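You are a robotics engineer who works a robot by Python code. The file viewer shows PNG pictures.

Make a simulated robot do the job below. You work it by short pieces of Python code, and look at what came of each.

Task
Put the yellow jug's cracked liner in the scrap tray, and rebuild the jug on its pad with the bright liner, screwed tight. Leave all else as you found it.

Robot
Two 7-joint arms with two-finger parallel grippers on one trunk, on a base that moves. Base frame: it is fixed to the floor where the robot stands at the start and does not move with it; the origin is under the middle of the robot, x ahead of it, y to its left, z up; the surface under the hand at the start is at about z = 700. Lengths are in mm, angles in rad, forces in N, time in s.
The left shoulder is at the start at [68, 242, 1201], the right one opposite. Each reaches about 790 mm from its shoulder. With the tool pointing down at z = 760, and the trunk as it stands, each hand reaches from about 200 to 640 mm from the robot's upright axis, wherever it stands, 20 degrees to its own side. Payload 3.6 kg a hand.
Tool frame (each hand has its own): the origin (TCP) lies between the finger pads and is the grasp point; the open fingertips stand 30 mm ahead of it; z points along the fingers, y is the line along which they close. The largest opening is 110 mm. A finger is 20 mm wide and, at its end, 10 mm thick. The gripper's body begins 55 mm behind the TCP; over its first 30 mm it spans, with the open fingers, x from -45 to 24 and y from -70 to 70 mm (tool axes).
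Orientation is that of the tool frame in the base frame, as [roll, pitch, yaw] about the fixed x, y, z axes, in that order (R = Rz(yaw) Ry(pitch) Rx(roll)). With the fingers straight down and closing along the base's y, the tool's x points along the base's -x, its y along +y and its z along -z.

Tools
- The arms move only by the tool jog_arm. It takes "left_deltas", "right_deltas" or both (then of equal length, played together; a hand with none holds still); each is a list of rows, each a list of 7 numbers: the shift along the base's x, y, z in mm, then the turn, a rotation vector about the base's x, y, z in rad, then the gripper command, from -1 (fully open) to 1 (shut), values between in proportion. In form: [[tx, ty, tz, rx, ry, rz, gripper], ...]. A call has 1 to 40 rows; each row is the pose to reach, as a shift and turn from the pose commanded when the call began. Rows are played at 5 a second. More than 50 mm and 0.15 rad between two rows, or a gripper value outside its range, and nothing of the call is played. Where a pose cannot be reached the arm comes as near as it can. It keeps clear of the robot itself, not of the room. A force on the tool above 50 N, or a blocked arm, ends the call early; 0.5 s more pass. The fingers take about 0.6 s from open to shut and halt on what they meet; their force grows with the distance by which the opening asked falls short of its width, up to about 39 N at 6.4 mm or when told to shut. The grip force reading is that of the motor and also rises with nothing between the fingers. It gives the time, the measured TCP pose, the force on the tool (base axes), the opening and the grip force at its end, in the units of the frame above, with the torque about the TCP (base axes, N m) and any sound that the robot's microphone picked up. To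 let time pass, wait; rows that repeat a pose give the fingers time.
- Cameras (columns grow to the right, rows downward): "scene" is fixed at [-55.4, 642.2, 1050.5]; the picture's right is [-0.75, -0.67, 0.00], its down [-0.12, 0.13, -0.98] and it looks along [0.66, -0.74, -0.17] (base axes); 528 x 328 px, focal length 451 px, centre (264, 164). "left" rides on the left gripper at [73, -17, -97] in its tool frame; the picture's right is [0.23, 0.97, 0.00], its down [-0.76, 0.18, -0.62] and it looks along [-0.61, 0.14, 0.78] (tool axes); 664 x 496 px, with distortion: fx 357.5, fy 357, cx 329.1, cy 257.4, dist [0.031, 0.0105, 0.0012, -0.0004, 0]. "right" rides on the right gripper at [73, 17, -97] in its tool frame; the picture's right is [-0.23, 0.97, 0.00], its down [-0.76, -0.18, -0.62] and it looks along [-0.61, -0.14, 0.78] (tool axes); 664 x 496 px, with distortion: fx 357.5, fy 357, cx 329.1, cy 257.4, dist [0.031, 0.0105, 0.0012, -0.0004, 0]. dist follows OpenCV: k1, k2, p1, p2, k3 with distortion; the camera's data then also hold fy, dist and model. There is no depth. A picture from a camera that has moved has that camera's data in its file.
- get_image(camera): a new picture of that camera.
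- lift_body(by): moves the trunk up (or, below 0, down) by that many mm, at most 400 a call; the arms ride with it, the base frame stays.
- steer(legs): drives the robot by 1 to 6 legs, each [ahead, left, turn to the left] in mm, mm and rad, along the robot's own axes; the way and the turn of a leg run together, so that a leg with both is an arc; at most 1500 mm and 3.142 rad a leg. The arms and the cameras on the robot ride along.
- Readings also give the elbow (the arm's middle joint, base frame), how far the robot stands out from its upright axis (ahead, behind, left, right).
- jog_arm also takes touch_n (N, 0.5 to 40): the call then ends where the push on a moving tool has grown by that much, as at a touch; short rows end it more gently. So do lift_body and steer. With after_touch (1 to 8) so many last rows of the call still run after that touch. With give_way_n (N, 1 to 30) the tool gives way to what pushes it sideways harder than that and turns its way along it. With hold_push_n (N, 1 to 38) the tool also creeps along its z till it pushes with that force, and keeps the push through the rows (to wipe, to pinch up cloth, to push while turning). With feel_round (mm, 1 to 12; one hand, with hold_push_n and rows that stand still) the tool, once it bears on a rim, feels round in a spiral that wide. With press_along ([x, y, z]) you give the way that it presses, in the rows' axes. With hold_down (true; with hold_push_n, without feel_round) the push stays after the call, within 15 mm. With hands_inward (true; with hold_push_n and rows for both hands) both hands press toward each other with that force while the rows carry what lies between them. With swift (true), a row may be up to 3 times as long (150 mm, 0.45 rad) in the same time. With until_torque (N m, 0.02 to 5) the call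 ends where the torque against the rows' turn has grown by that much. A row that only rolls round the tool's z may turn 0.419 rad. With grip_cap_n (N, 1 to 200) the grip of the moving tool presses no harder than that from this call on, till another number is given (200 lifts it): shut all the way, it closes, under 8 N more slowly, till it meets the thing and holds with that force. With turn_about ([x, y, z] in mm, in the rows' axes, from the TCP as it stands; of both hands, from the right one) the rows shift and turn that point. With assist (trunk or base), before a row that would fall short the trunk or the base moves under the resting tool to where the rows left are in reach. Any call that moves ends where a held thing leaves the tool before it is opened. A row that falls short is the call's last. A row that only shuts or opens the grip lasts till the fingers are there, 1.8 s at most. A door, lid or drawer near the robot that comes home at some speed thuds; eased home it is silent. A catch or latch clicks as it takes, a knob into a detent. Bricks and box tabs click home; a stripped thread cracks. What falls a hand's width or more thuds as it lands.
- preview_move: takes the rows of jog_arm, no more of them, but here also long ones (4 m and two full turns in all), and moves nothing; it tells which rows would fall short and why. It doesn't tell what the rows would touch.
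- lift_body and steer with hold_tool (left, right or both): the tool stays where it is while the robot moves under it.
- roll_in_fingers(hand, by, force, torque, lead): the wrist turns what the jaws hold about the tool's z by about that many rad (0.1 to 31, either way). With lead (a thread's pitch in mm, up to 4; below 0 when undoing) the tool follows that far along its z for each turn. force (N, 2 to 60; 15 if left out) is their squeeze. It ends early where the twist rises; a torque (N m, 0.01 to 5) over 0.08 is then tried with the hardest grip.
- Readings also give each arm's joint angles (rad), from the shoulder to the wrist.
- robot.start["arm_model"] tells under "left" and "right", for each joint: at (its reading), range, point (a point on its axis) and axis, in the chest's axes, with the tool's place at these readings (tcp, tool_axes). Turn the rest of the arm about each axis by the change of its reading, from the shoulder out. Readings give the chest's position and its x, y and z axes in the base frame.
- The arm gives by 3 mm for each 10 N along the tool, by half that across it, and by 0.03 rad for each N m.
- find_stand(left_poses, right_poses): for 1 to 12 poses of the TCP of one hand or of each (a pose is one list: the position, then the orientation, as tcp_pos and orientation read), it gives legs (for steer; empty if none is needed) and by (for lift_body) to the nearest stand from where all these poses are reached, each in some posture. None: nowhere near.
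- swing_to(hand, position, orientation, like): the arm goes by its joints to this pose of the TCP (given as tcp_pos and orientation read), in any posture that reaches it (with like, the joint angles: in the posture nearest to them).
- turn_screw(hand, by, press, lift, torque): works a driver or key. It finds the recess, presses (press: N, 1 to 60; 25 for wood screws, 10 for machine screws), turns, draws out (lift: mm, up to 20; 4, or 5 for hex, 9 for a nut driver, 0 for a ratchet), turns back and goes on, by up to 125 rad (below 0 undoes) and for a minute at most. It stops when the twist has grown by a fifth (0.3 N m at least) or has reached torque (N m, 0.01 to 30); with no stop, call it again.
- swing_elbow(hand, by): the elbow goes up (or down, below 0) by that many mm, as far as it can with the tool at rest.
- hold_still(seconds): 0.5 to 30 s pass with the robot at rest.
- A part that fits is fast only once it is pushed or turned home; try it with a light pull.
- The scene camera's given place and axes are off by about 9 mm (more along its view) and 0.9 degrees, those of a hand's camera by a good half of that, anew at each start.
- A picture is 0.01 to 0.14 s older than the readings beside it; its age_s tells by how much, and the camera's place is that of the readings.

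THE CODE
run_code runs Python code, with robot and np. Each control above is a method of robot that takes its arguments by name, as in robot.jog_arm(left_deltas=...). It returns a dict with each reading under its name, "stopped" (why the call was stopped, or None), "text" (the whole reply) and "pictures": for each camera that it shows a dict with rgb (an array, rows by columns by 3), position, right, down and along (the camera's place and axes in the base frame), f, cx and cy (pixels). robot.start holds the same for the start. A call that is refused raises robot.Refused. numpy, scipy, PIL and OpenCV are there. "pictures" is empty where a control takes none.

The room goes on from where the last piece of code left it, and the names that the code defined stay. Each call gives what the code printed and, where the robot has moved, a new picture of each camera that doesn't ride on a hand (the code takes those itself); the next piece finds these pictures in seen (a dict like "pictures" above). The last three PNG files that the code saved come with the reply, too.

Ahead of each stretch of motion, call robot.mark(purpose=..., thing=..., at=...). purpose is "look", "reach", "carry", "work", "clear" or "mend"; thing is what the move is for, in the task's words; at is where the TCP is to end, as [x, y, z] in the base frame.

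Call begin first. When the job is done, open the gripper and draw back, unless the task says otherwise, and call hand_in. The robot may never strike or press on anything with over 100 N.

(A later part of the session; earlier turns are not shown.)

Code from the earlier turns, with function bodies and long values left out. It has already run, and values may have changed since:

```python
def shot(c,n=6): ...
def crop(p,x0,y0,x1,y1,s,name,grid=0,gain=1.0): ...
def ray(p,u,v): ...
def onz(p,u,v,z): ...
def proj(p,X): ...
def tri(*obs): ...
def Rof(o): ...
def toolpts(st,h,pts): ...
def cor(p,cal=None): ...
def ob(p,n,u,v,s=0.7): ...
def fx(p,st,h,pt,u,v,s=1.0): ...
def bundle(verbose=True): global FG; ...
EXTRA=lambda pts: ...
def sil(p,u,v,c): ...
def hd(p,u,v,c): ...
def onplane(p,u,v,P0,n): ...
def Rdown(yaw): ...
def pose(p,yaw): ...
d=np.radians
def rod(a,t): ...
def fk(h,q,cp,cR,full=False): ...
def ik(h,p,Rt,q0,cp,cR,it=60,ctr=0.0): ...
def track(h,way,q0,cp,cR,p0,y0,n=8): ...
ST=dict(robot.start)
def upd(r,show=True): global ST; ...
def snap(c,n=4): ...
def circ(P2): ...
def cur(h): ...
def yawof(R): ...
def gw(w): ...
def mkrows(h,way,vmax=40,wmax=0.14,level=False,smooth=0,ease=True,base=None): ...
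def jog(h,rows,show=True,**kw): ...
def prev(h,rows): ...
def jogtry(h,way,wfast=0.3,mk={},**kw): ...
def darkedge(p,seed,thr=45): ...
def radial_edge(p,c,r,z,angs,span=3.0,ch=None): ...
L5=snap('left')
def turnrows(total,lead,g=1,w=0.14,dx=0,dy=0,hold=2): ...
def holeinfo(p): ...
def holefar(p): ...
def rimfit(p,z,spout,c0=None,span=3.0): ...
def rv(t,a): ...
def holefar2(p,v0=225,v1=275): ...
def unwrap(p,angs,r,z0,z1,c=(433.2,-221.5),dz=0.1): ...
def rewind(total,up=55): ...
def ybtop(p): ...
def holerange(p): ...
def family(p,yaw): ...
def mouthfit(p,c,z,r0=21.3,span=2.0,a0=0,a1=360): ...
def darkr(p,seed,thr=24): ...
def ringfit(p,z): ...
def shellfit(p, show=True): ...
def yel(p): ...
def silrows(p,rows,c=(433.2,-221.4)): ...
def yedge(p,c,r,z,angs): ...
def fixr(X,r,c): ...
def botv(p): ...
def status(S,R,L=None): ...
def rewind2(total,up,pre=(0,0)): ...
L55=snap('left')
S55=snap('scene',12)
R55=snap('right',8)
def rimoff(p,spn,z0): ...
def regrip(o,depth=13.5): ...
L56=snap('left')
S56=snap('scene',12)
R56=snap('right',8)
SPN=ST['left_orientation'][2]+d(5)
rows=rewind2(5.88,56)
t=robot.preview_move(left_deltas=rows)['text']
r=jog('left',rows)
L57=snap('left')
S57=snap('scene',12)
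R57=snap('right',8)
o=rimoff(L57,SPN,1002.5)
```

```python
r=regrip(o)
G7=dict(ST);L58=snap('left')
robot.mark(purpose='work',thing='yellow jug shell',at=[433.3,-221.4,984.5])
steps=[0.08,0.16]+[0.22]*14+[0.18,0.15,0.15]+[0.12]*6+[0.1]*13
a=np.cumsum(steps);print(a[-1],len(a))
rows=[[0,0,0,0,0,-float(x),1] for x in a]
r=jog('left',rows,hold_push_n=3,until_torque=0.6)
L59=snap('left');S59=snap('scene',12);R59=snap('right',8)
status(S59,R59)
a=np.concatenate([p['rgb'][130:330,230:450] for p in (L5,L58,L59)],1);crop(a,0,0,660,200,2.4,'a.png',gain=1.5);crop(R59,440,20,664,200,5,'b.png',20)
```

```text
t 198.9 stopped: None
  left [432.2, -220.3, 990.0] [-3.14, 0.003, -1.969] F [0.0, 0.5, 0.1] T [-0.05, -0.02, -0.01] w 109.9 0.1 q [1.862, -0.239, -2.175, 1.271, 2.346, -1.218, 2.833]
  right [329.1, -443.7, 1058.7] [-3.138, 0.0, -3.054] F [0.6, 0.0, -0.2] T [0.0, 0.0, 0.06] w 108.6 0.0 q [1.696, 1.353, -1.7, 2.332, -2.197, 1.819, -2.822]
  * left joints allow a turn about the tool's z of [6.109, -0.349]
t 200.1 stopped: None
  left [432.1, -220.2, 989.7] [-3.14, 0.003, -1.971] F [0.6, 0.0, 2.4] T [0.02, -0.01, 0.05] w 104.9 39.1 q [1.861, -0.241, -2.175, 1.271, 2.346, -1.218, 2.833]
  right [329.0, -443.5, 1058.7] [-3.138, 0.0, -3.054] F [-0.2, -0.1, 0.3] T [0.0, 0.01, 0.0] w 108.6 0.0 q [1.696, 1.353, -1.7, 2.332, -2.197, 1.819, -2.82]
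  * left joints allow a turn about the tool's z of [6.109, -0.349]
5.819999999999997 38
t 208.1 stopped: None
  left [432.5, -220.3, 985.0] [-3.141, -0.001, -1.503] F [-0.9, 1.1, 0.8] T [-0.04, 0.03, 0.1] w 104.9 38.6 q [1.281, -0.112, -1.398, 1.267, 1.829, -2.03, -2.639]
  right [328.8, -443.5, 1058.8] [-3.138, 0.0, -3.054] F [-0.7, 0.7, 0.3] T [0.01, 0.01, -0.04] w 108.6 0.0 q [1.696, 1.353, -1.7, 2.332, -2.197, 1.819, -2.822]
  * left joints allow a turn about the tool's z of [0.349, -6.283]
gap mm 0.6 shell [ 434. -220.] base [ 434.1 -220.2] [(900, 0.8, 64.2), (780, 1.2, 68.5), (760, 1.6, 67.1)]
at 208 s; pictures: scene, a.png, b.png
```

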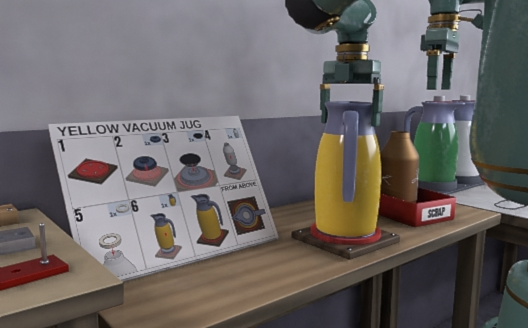

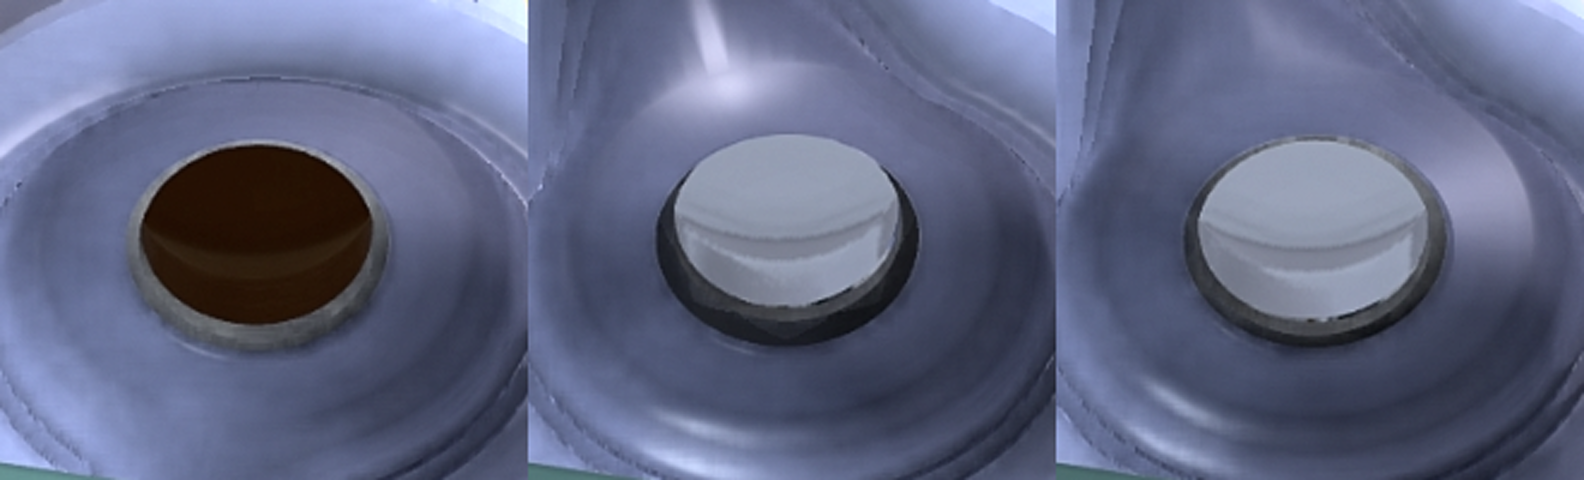

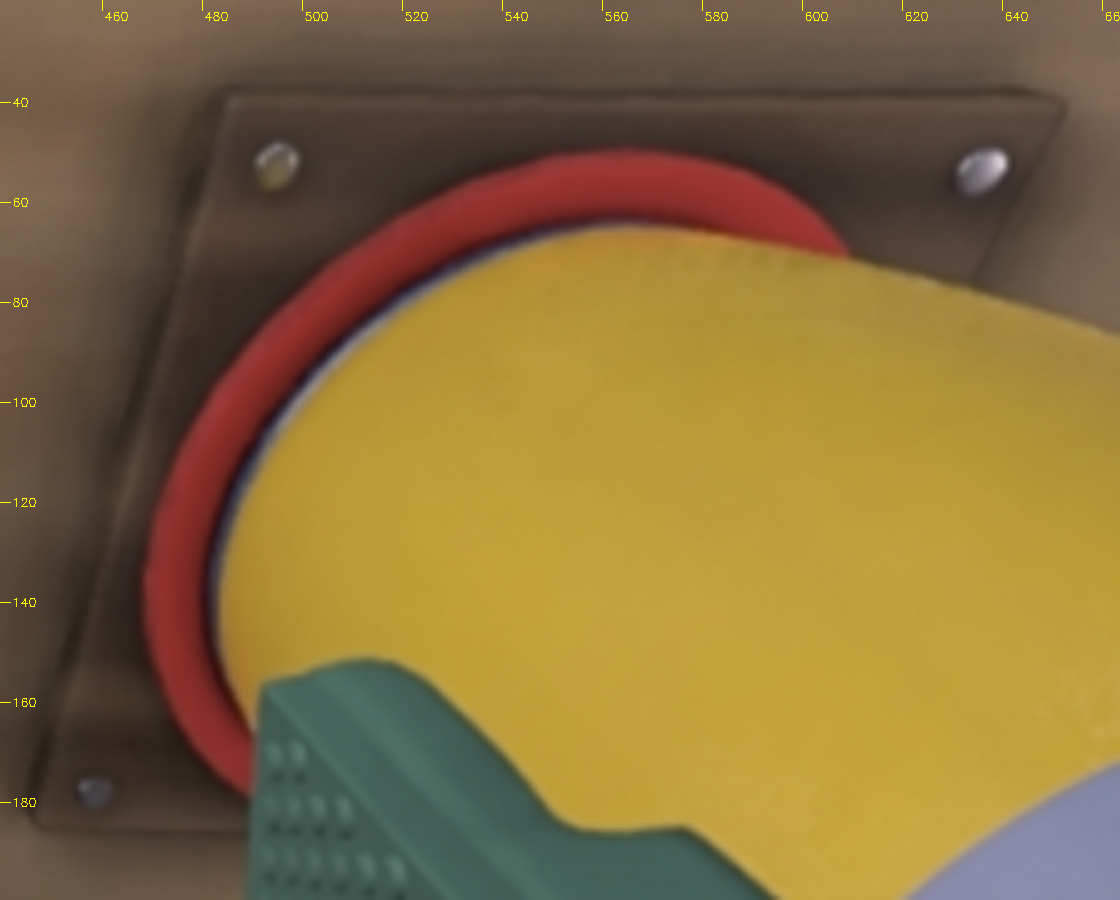

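```python
SPN=ST['left_orientation'][2]+d(28)
rows=rewind2(3.63,56);t=robot.preview_move(left_deltas=rows)['text'];print(t)
assert 'every row' in t
robot.mark(purpose='reach',thing='yellow jug shell',at=[433.3,-221,985])
r=jog('left',[[0,0,0,0,0,0,-1]])
assert r['left_width']>109
r=jog('left',rows)
L60=snap('left');S60=snap('scene',12);R60=snap('right',8)
status(S60,R60)
o=rimoff(L60,SPN,999);print(o)
crop(L60,0,0,664,496,2,'a.png',40)
```

```text
every row is in reach
t 208.8 stopped: None
  left [432.6, -220.1, 983.9] [-3.141, -0.001, -1.505] F [-0.5, 0.3, -0.9] T [0.01, -0.02, 0.0] w 110.1 0.1 q [1.279, -0.112, -1.4, 1.269, 1.827, -2.028, -2.637]
  right [329.0, -443.6, 1058.8] [-3.138, 0.0, -3.054] F [0.5, 0.2, 0.1] T [0.02, 0.03, -0.01] w 108.6 0.0 q [1.698, 1.353, -1.7, 2.332, -2.197, 1.819, -2.822]
  * left joints allow a turn about the tool's z of [0.349, -6.283]
t 212.9 stopped: None
  left [431.4, -221.6, 1041.3] [-3.138, -0.001, 2.123] F [-0.9, -0.1, 0.4] T [0.0, -0.01, 0.01] w 110.1 0.0 q [1.803, -0.136, -1.902, 1.307, 2.26, -1.513, 0.806]
  right [329.0, -443.6, 1058.7] [-3.138, 0.0, -3.054] F [0.3, 0.3, 0.5] T [-0.01, 0.0, 0.02] w 108.6 0.0 q [1.693, 1.353, -1.703, 2.33, -2.199, 1.813, -2.819]
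  * left joints allow a turn about the tool's z of [4.189, -2.618]
gap mm 0.7 shell [ 434. -220.] base [ 434.1 -220.3] [(900, 0.9, 64.3), (780, 1.2, 68.5), (760, 1.6, 67.2)]
[[998.0, 433.9, -221.7, 54.1, 0.1, 22.0], [999.0, 433.2, -220.8, 53.9, 0.1, 24.0], [1000.0, 432.7, -220.3, 53.6, 0.1, 29.0]] [ 431.4 -221.6 1041.3]
[  1.3   1.3 -41.3]
at 213 s; pictures: scene, a.png
```

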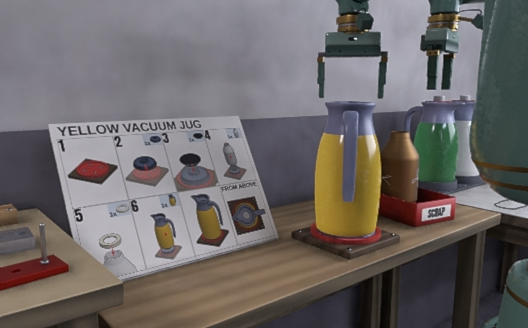

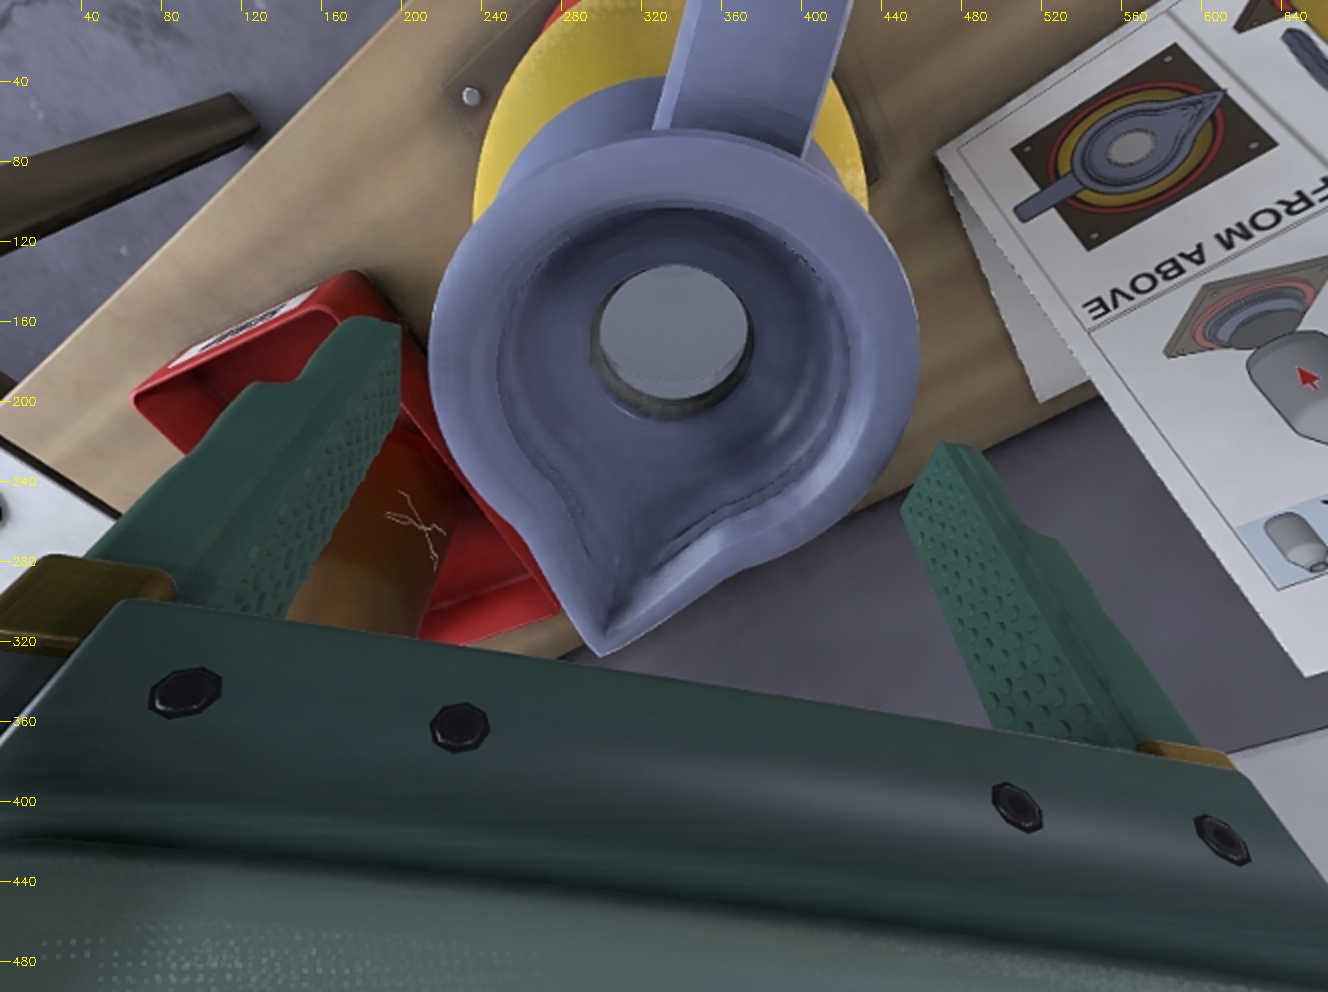

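```python
r=regrip([1.1,1.5,-40.8])
G8=dict(ST);L61=snap('left')
robot.mark(purpose='work',thing='yellow jug shell',at=[433,-221,984.5])
steps=[0.04]+[0.07]*33
a=np.cumsum(steps);print(a[-1],len(a))
rows=[[0,0,0,0,0,-float(x),1] for x in a]
r=jog('left',rows,hold_push_n=5,until_torque=1.0)
print(r['text'][:400])
L62=snap('left');S62=snap('scene',12);R62=snap('right',8)
status(S62,R62)
a=np.concatenate([p['rgb'][0:330,200:500] for p in (L5,L61,L62)],1);crop(a,0,0,900,330,1.8,'a.png',gain=1.3);crop(R62,440,20,664,200,5,'b.png',20)
```

```text
t 214.1 stopped: stopped in row 2 (left hand): the force on the tool changed by as much as was asked; the commanded pose now lies on the row's line, as far along as the tool got
  left [434.2, -219.7, 1032.8] [-3.138, -0.001, 2.123] F [-0.4, -0.8, 0.5] T [0.0, 0.02, 0.02] w 110.1 0.0 q [1.784, -0.133, -1.908, 1.304, 2.241, -1.504, 0.798]
  right [328.9, -443.6, 1058.7] [-3.138, 0.0, -3.054] F [0.1, -0.1, -0.2] T [0.01, 0.0, 0.0] w 108.6 0.0 q [1.693, 1.353, -1.703, 2.33, -2.199, 1.813, -2.819]
  * left joints allow a turn about the tool's z of [4.189, -2.618]
  * stopped in row 2 (left hand) the force on the tool changed by as much as was asked; the commanded pose now lies on the row's line, as far along as the tool got
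Traceback (most recent call last):
  File "code75", line 1, in <module>
    r=regrip([1.1,1.5,-40.8])
  File "code71", line 20, in regrip
    assert r['stopped'] is None
           ^^^^^^^^^^^^^^^^^^^^
AssertionError
at 214 s; pictures: scene
```

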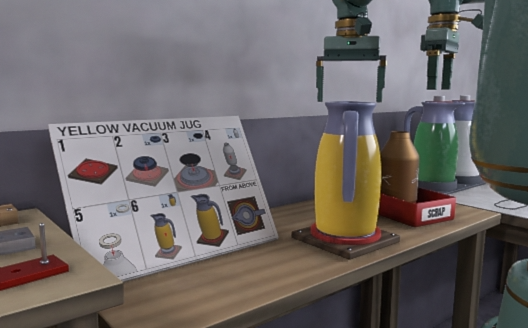

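```python
L61=snap('left');S61=snap('scene',12);R61=snap('right',8);status(S61,R61)
o=rimoff(L61,SPN,1000);yw=ST['left_orientation'][2];print(o,'tool',o[:2]@[np.cos(yw),np.sin(yw)],o[:2]@[np.sin(yw),-np.cos(yw)])
crop(L61,0,0,664,496,2,'a.png',40);crop(S61,305,60,400,130,12,'b.png',10)
```

```text
gap mm 0.7 shell [ 434.  -220.2] base [ 434.  -220.2] [(900, 0.9, 64.3), (780, 1.2, 68.4), (760, 1.6, 67.2)]
[[999.0, 432.9, -219.7, 53.8, 0.1, 26.0], [1000.0, 432.5, -219.3, 53.4, 0.2, 26.0], [1001.0, 432.1, -219.0, 52.9, 0.1, 21.0]] [ 434.2 -219.7 1032.8]
[ -1.7   0.4 -32.8] tool 1.232308142793224 -1.2375041984597297
at 214 s; pictures: a.png, b.png
```

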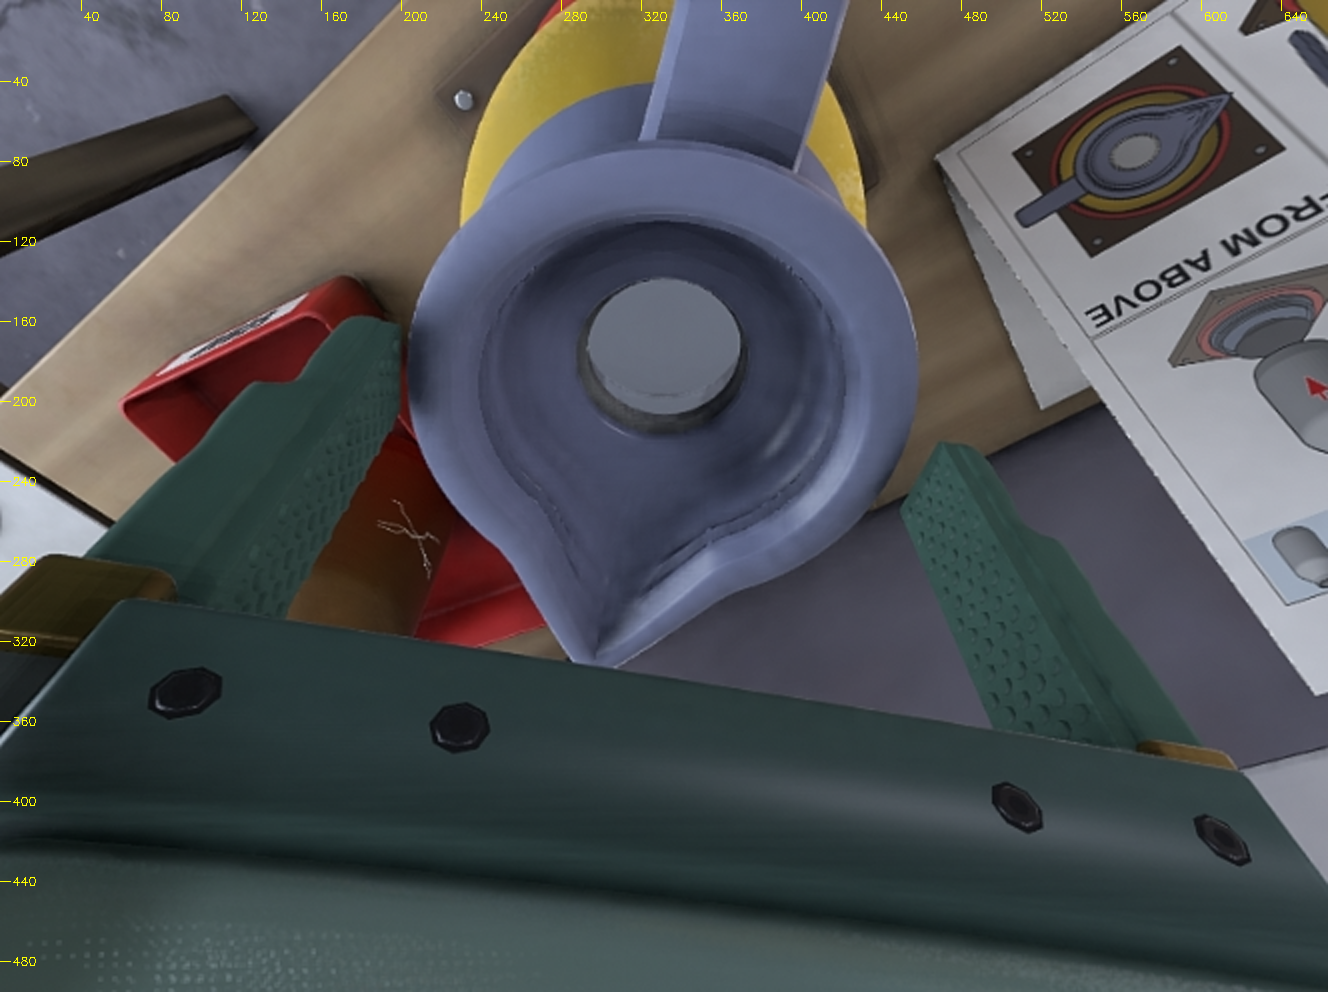

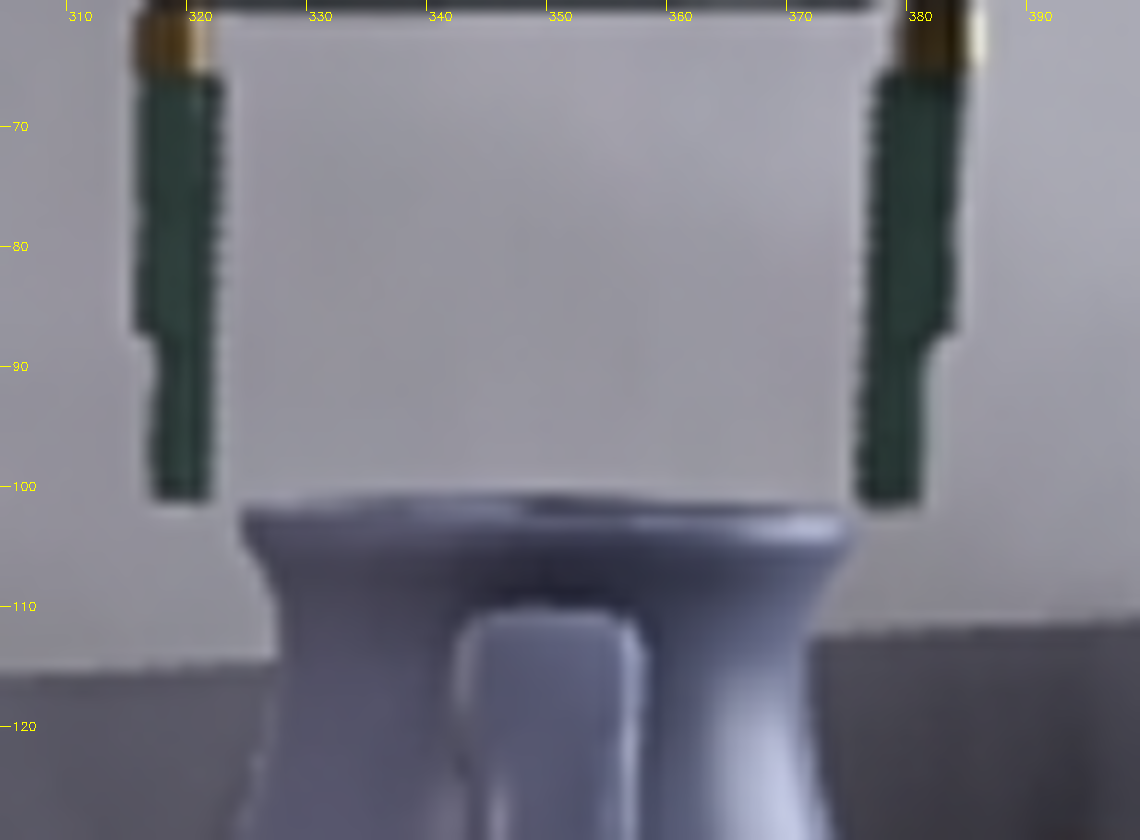

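```python
robot.mark(purpose='reach',thing='yellow jug shell',at=[432.5,-220,986])
rows=[[-2.0,-0.4,0.3,0,0,0,-1]]+[[-2.0,-0.4,-float(z),0,0,0,-1] for z in (5,16,28,40,46.5)]
r=jog('left',rows,touch_n=4)
assert r['stopped'] is None
r=jog('left',[[0,0,0,0,0,0,1]]*2)
G8=dict(ST);L61=snap('left')
robot.mark(purpose='work',thing='yellow jug shell',at=[433,-221,984.5])
steps=[0.04]+[0.07]*33
a=np.cumsum(steps)
rows=[[0,0,0,0,0,-float(x),1] for x in a]
r=jog('left',rows,hold_push_n=5,until_torque=1.0)
print(r['text'][:500])
L62=snap('left');S62=snap('scene',12);R62=snap('right',8)
status(S62,R62)
a=np.concatenate([p['rgb'][0:330,200:500] for p in (L5,L61,L62)],1);crop(a,0,0,900,330,1.8,'a.png',gain=1.3);crop(R62,440,20,664,200,5,'b.png',20)
```

```text
t 216.5 stopped: None
  left [432.5, -218.0, 986.3] [-3.138, -0.001, 2.123] F [-0.7, -0.8, -0.1] T [0.0, 0.01, -0.05] w 110.1 0.0 q [1.688, -0.152, -1.95, 1.267, 2.142, -1.442, 0.778]
  right [329.1, -443.6, 1058.7] [-3.138, 0.0, -3.054] F [0.4, 0.2, -0.3] T [0.01, -0.04, -0.01] w 108.6 0.0 q [1.693, 1.353, -1.703, 2.33, -2.199, 1.813, -2.819]
  * left joints allow a turn about the tool's z of [4.014, -2.618]
t 217.3 stopped: None
  left [431.1, -219.6, 986.3] [-3.14, -0.001, 2.123] F [-1.1, -0.2, 1.5] T [0.02, -0.03, 0.0] w 105.2 39.0 q [1.688, -0.154, -1.95, 1.269, 2.142, -1.442, 0.782]
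  right [328.8, -443.6, 1058.8] [-3.138, 0.0, -3.054] F [-0.4, 0.6, 0.8] T [0.01, 0.02, 0.0] w 108.6 0.2 q [1.693, 1.353, -1.703, 2.33, -2.199, 1.813, -2.819]
  * left joints allow a turn about the tool's z of [4.014, -2.618]
t 226.7 stopped: None
  left [431.6, -220.1, 985.8] [3.135, 0.001, -0.206] F [0.1, -3.0, 5.7] T [-0.22, 0.1, 0.66] w 105.2 38.8 q [1.442, -0.098, -1.616, 1.267, 1.937, -1.784, -1.412]
  right [328.8, -443.8, 1058.7] [-3.138, 0.0, -3.054] F [0.0, 0.0, -0.2] T [0.03, 0.03, 0.04] w 108.6 0.0 q [1.693, 1.353, -1.703, 2.33, -2.199, 1.813, -2.819]
  * left joints allow a turn about the tool's z of [1.571, -4.887]
time_s: 226.7
left_tcp_pos: [431.6, -220.1, 985.8]
left_orientation: [3.135, 0.001, -0.206]
left_ft_force: [0.1, -3.0, 5.7]
left_ft_torque: [-0.22, 0.1, 0.66]
left_width: 105.2
left_finger_force: 38.8
left_joint angles: [1.442, -0.098, -1.616, 1.267, 1.937, -1.784, -1.412]
left_elbow: [349.5, 56.7, 1207.3]
right_tcp_pos: [328.8, -443.8, 1058.7]
right_orientation: [-3.138, 0.0, -3.054]
right_ft_force: [0.0, 0.0, -0.2]
right_ft_torque: [0.03, 0.03, 0.04]
right_width: 108.6
right_finger_force: 0.0

gap mm 0.1 shell [ 433.7 -221.1] base [ 433.7 -221.1] [(900, 1.6, 63.9), (780, 2.2, 68.5), (760, 2.4, 67.1)]
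at 227 s; pictures: scene, a.png, b.png
```

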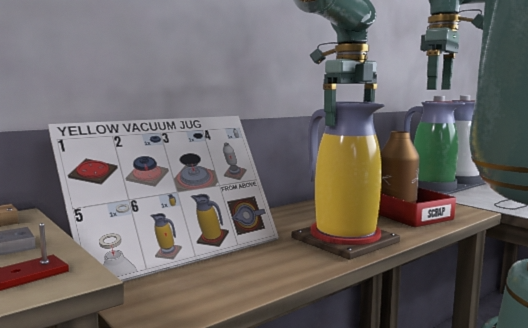

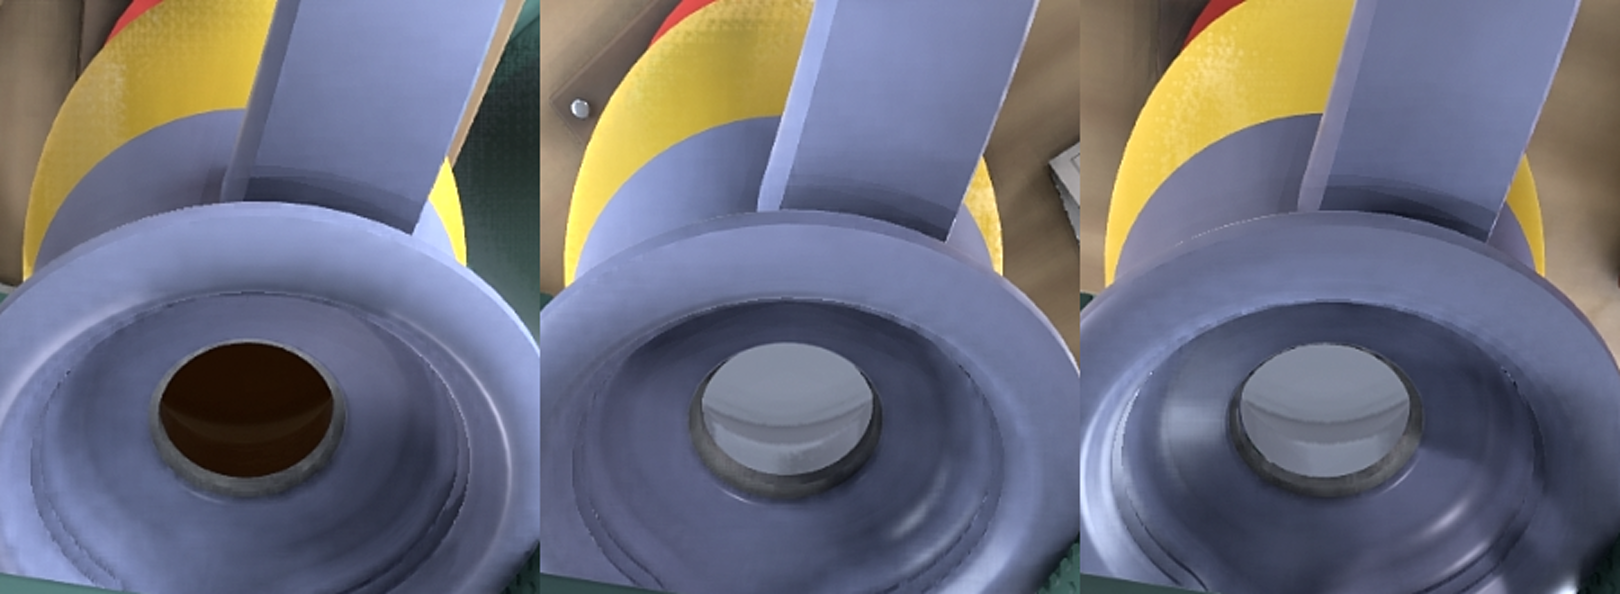

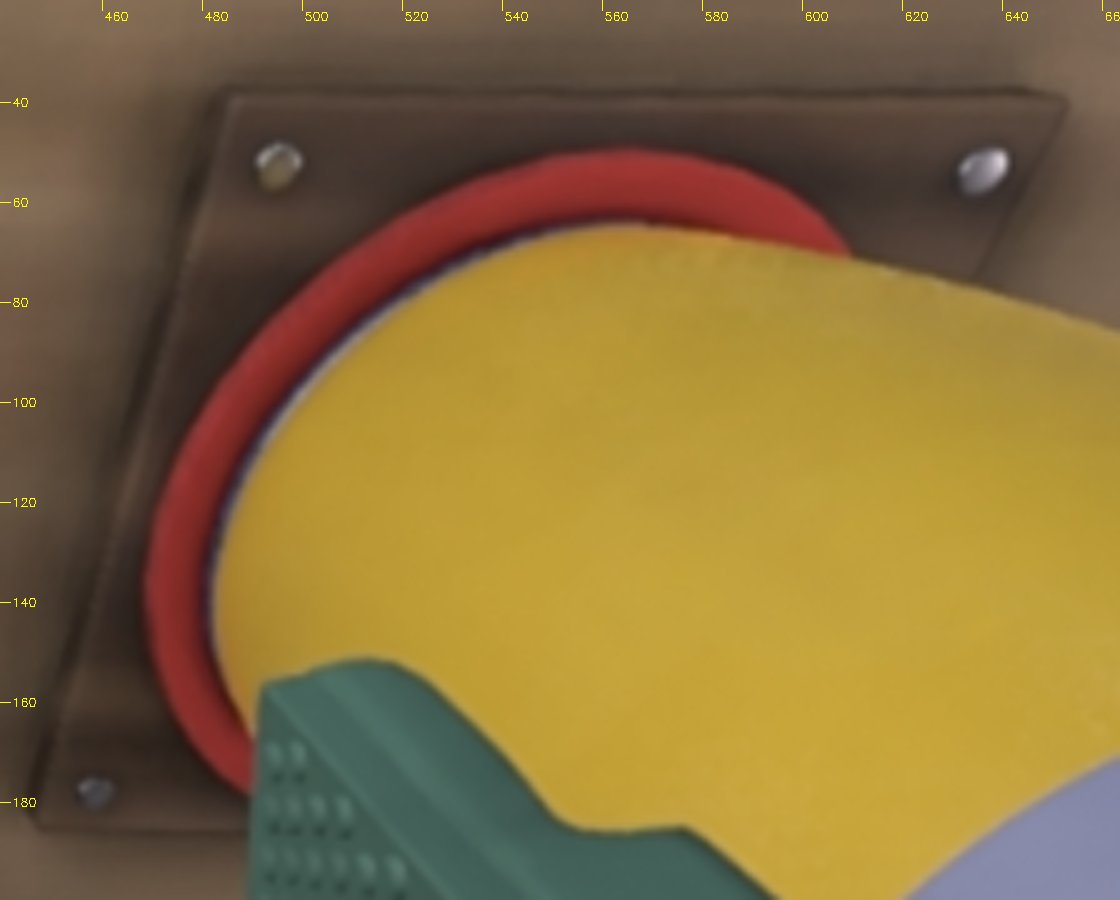

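```python
rows=[[0,-0.5*min(1,(i+1)/4),0,0,0,-0.035*(i+1),1] for i in range(30)]
r=jog('left',rows,until_torque=0.85)
print(r['text'][:600])
L63=snap('left');S63=snap('scene',12);R63=snap('right',8)
status(S63,R63)
a=np.concatenate([p['rgb'][0:330,200:500] for p in (L5,L62,L63)],1);crop(a,0,0,900,330,1.8,'a.png',gain=1.3);crop(R63,440,20,664,200,5,'b.png',20)
```

```text
t 232.1 stopped: stopped in row 21 (left hand): the torque grew by the amount asked; the commanded pose is now the measured one
  left [433.0, -221.8, 985.3] [-3.141, 0.005, -0.85] F [0.9, -1.2, -0.4] T [0.12, 0.02, 0.19] w 105.2 38.7 q [1.388, -0.11, -1.546, 1.25, 1.902, -1.873, -2.033]
  right [328.9, -443.8, 1058.8] [-3.138, 0.0, -3.054] F [0.0, -0.5, -0.2] T [-0.02, 0.01, -0.01] w 108.6 0.1 q [1.693, 1.353, -1.703, 2.33, -2.199, 1.813, -2.819]
  * left joints allow a turn about the tool's z of [1.047, -5.585]
  * stopped in row 21 (left hand) the torque grew by the amount asked; the commanded pose is now the measured one
time_s: 232.1
left_tcp_pos: [433.0, -221.8, 985.3]
left_orientation: [-3.141, 0.005, -0.85]
left_ft_force: [0.9, -1.2, -0.4]
left_ft_torque: [0.12, 0.02, 0.19]
left_width: 105.2
left_finger_force: 38.7
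left_joint angles: [1.388, -0.11, -1.546, 1.25, 1.902, -1.873, -2.033]
left_elbow: [345.0, 55.8, 1193.0]
right_tcp_pos: [328.9, -443.8, 1058.8]
right_orientation: [-3.138, 0.0, -3.054]
right_ft_force: [0.0, -0.5, -0.2]
right_ft_torque: [-0.02, 0.01, -0.01]
right_width: 108.6
right_finger_force: 0.1
right_joint angles: [1.693, 1.353, -1.703, 2.33, -2.199, 1.813, -2.819]
right_elbow: [143.2, -662.
gap mm -0.2 shell [ 434.5 -220.8] base [ 434.3 -220.8] [(900, 0.7, 64.1), (780, 1.3, 68.6), (760, 1.4, 67.2)]
at 232 s; pictures: scene, a.png, b.png
```

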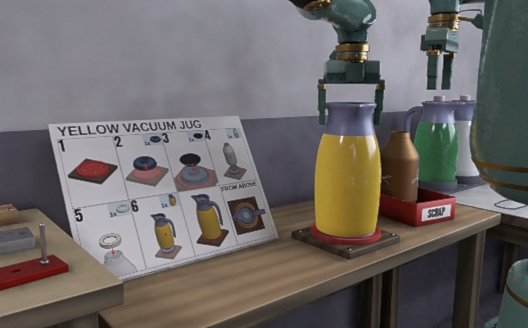

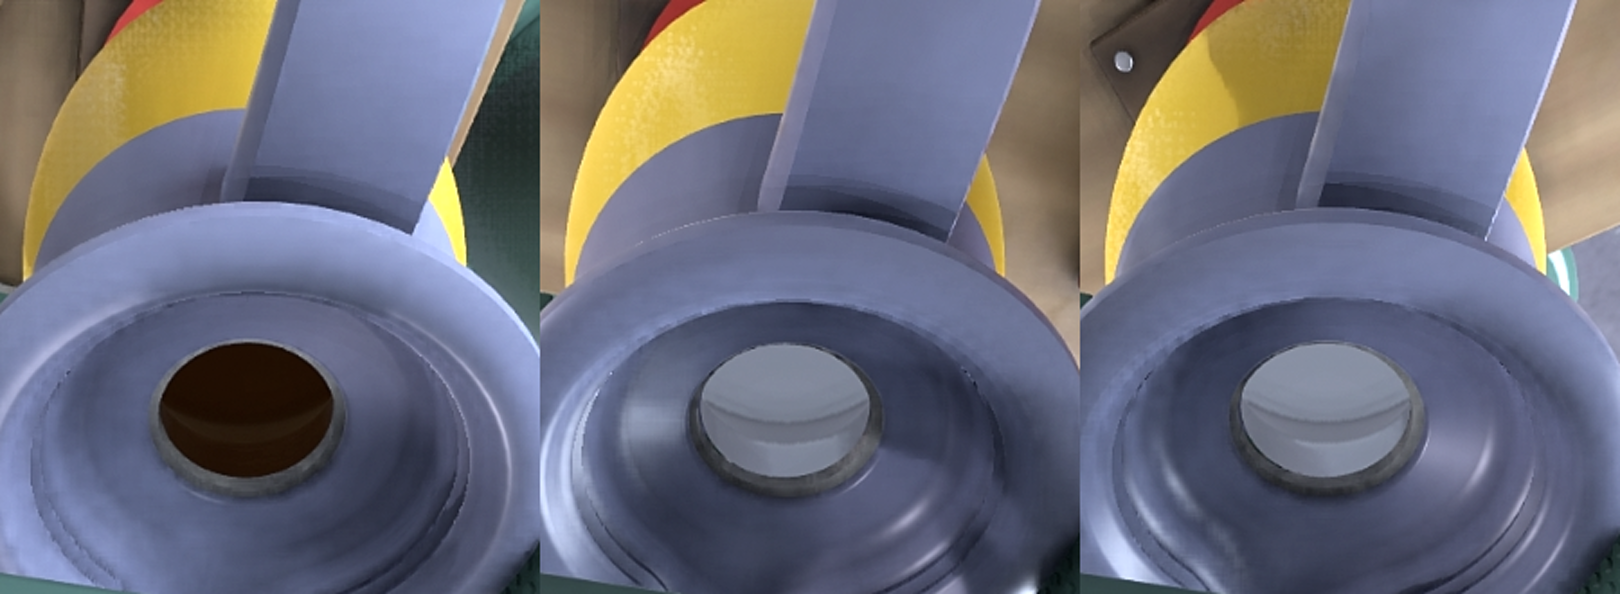

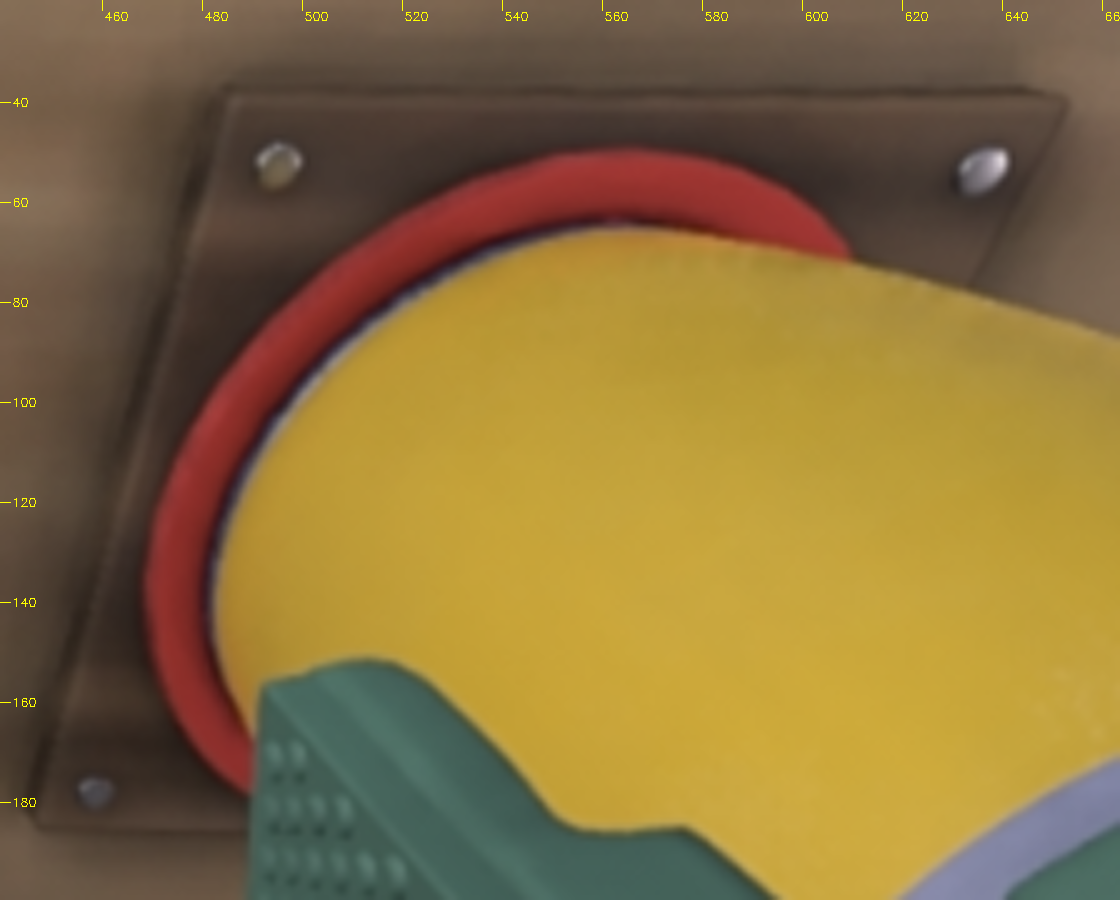

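```python
rows=[[0,0,-1.0,0,0,-0.02,1]]+[[0,0,-1.2,0,0,-0.045-0.025*i,1] for i in range(16)]
r=jog('left',rows,until_torque=1.7)
print(r['text'][:600])
L64=snap('left');S64=snap('scene',12);R64=snap('right',8)
status(S64,R64)
a=np.concatenate([p['rgb'][0:330,200:500] for p in (L5,L63,L64)],1);crop(a,0,0,900,330,1.8,'a.png',gain=1.3);crop(R64,440,20,664,200,5,'b.png',20)
```

```text
t 233.5 stopped: stopped in row 4 (left hand): the torque grew by the amount asked; the commanded pose is now the measured one
  left [433.2, -222.4, 986.0] [-3.141, 0.007, -0.854] F [-0.8, -0.4, 1.0] T [0.09, -0.03, 0.24] w 105.2 39.5 q [1.388, -0.115, -1.545, 1.239, 1.904, -1.876, -2.04]
  right [328.8, -443.7, 1058.8] [-3.138, 0.0, -3.054] F [-0.3, 0.3, -0.1] T [0.02, -0.02, 0.03] w 108.6 0.1 q [1.693, 1.353, -1.703, 2.33, -2.199, 1.813, -2.819]
  * left joints allow a turn about the tool's z of [1.047, -5.585]
  * stopped in row 4 (left hand) the torque grew by the amount asked; the commanded pose is now the measured one
time_s: 233.5
left_tcp_pos: [433.2, -222.4, 986.0]
left_orientation: [-3.141, 0.007, -0.854]
left_ft_force: [-0.8, -0.4, 1.0]
left_ft_torque: [0.09, -0.03, 0.24]
left_width: 105.2
left_finger_force: 39.5
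left_joint angles: [1.388, -0.115, -1.545, 1.239, 1.904, -1.876, -2.04]
left_elbow: [341.8, 49.0, 1192.6]
right_tcp_pos: [328.8, -443.7, 1058.8]
right_orientation: [-3.138, 0.0, -3.054]
right_ft_force: [-0.3, 0.3, -0.1]
right_ft_torque: [0.02, -0.02, 0.03]
right_width: 108.6
right_finger_force: 0.1
right_joint angles: [1.693, 1.353, -1.703, 2.33, -2.199, 1.813, -2.819]
right_elbow: [143.2, -66
gap mm 0.2 shell [ 434.6 -221. ] base [ 434.5 -220.9] [(900, 0.5, 64.0), (780, 1.2, 68.7), (760, 1.2, 67.2)]
at 234 s; pictures: scene, a.png, b.png
```

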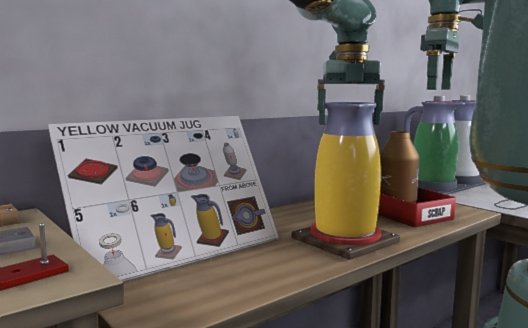

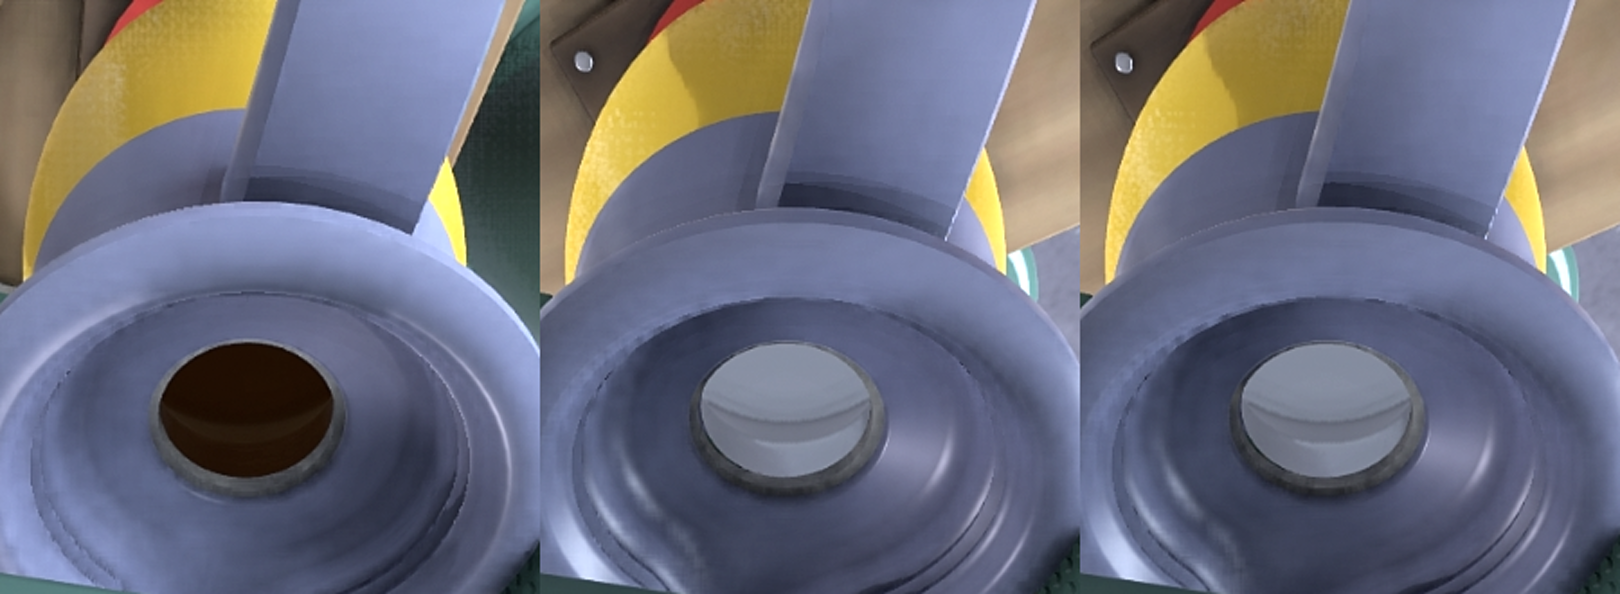

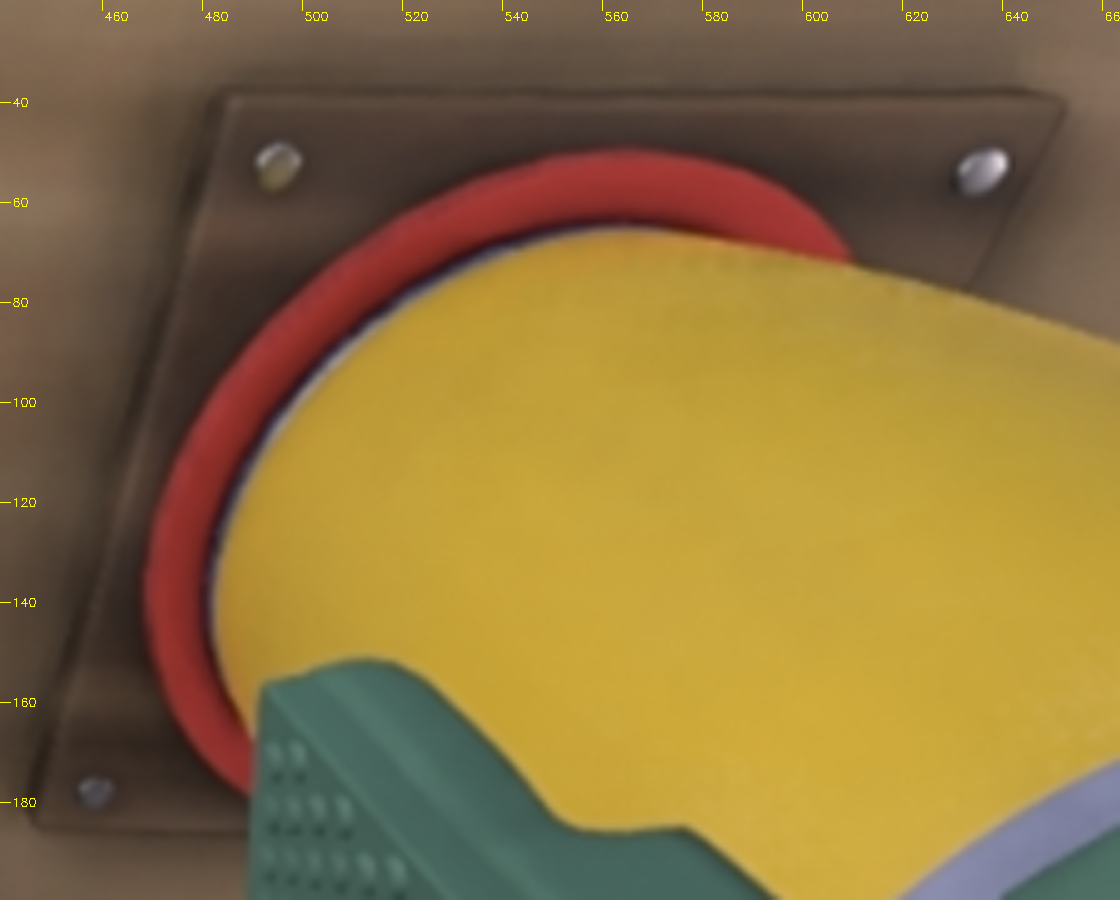

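```python
robot.mark(purpose='work',thing='yellow jug',at=[433,-222,985])
rows=[[0,0,1.5,0,0,0.015,1],[0,0,4.5,0,0,0.02,1],[0,0,7.0,0,0,0.02,1]]+[[0,0,7.0,0,0,0.02,1]]*2
r=jog('left',rows);print(r.get('left_mean force'))
S65=snap('scene',12);R65=snap('right',8);status(S65,R65)
a=np.concatenate([p['rgb'][205:255,300:395] for p in (S64,S65)],0);crop(a,0,0,95,100,9,'a.png',gain=1.3);crop(R65,440,20,664,200,5,'b.png',20)
```

```text
t 234.6 stopped: None
  left [432.4, -222.1, 991.1] [-3.139, 0.01, -0.845] F [-0.4, 0.0, -5.3] T [0.02, 0.02, 0.03] w 105.2 39.3 q [1.4, -0.112, -1.543, 1.251, 1.92, -1.885, -2.018]
  right [329.4, -443.8, 1058.7] [-3.138, 0.0, -3.054] F [0.4, -0.6, 0.6] T [0.02, 0.01, -0.02] w 108.6 0.1 q [1.693, 1.353, -1.703, 2.33, -2.199, 1.813, -2.819]
  * left joints allow a turn about the tool's z of [1.047, -5.585]
[-0.24, 0.12, -5.16]
gap mm 5.2 shell [ 434.4 -220.7] base [ 434.9 -219.5] [(900, 0.7, 64.8), (780, 1.2, 68.2), (760, 1.5, 66.5)]
at 235 s; pictures: scene, a.png, b.png
```

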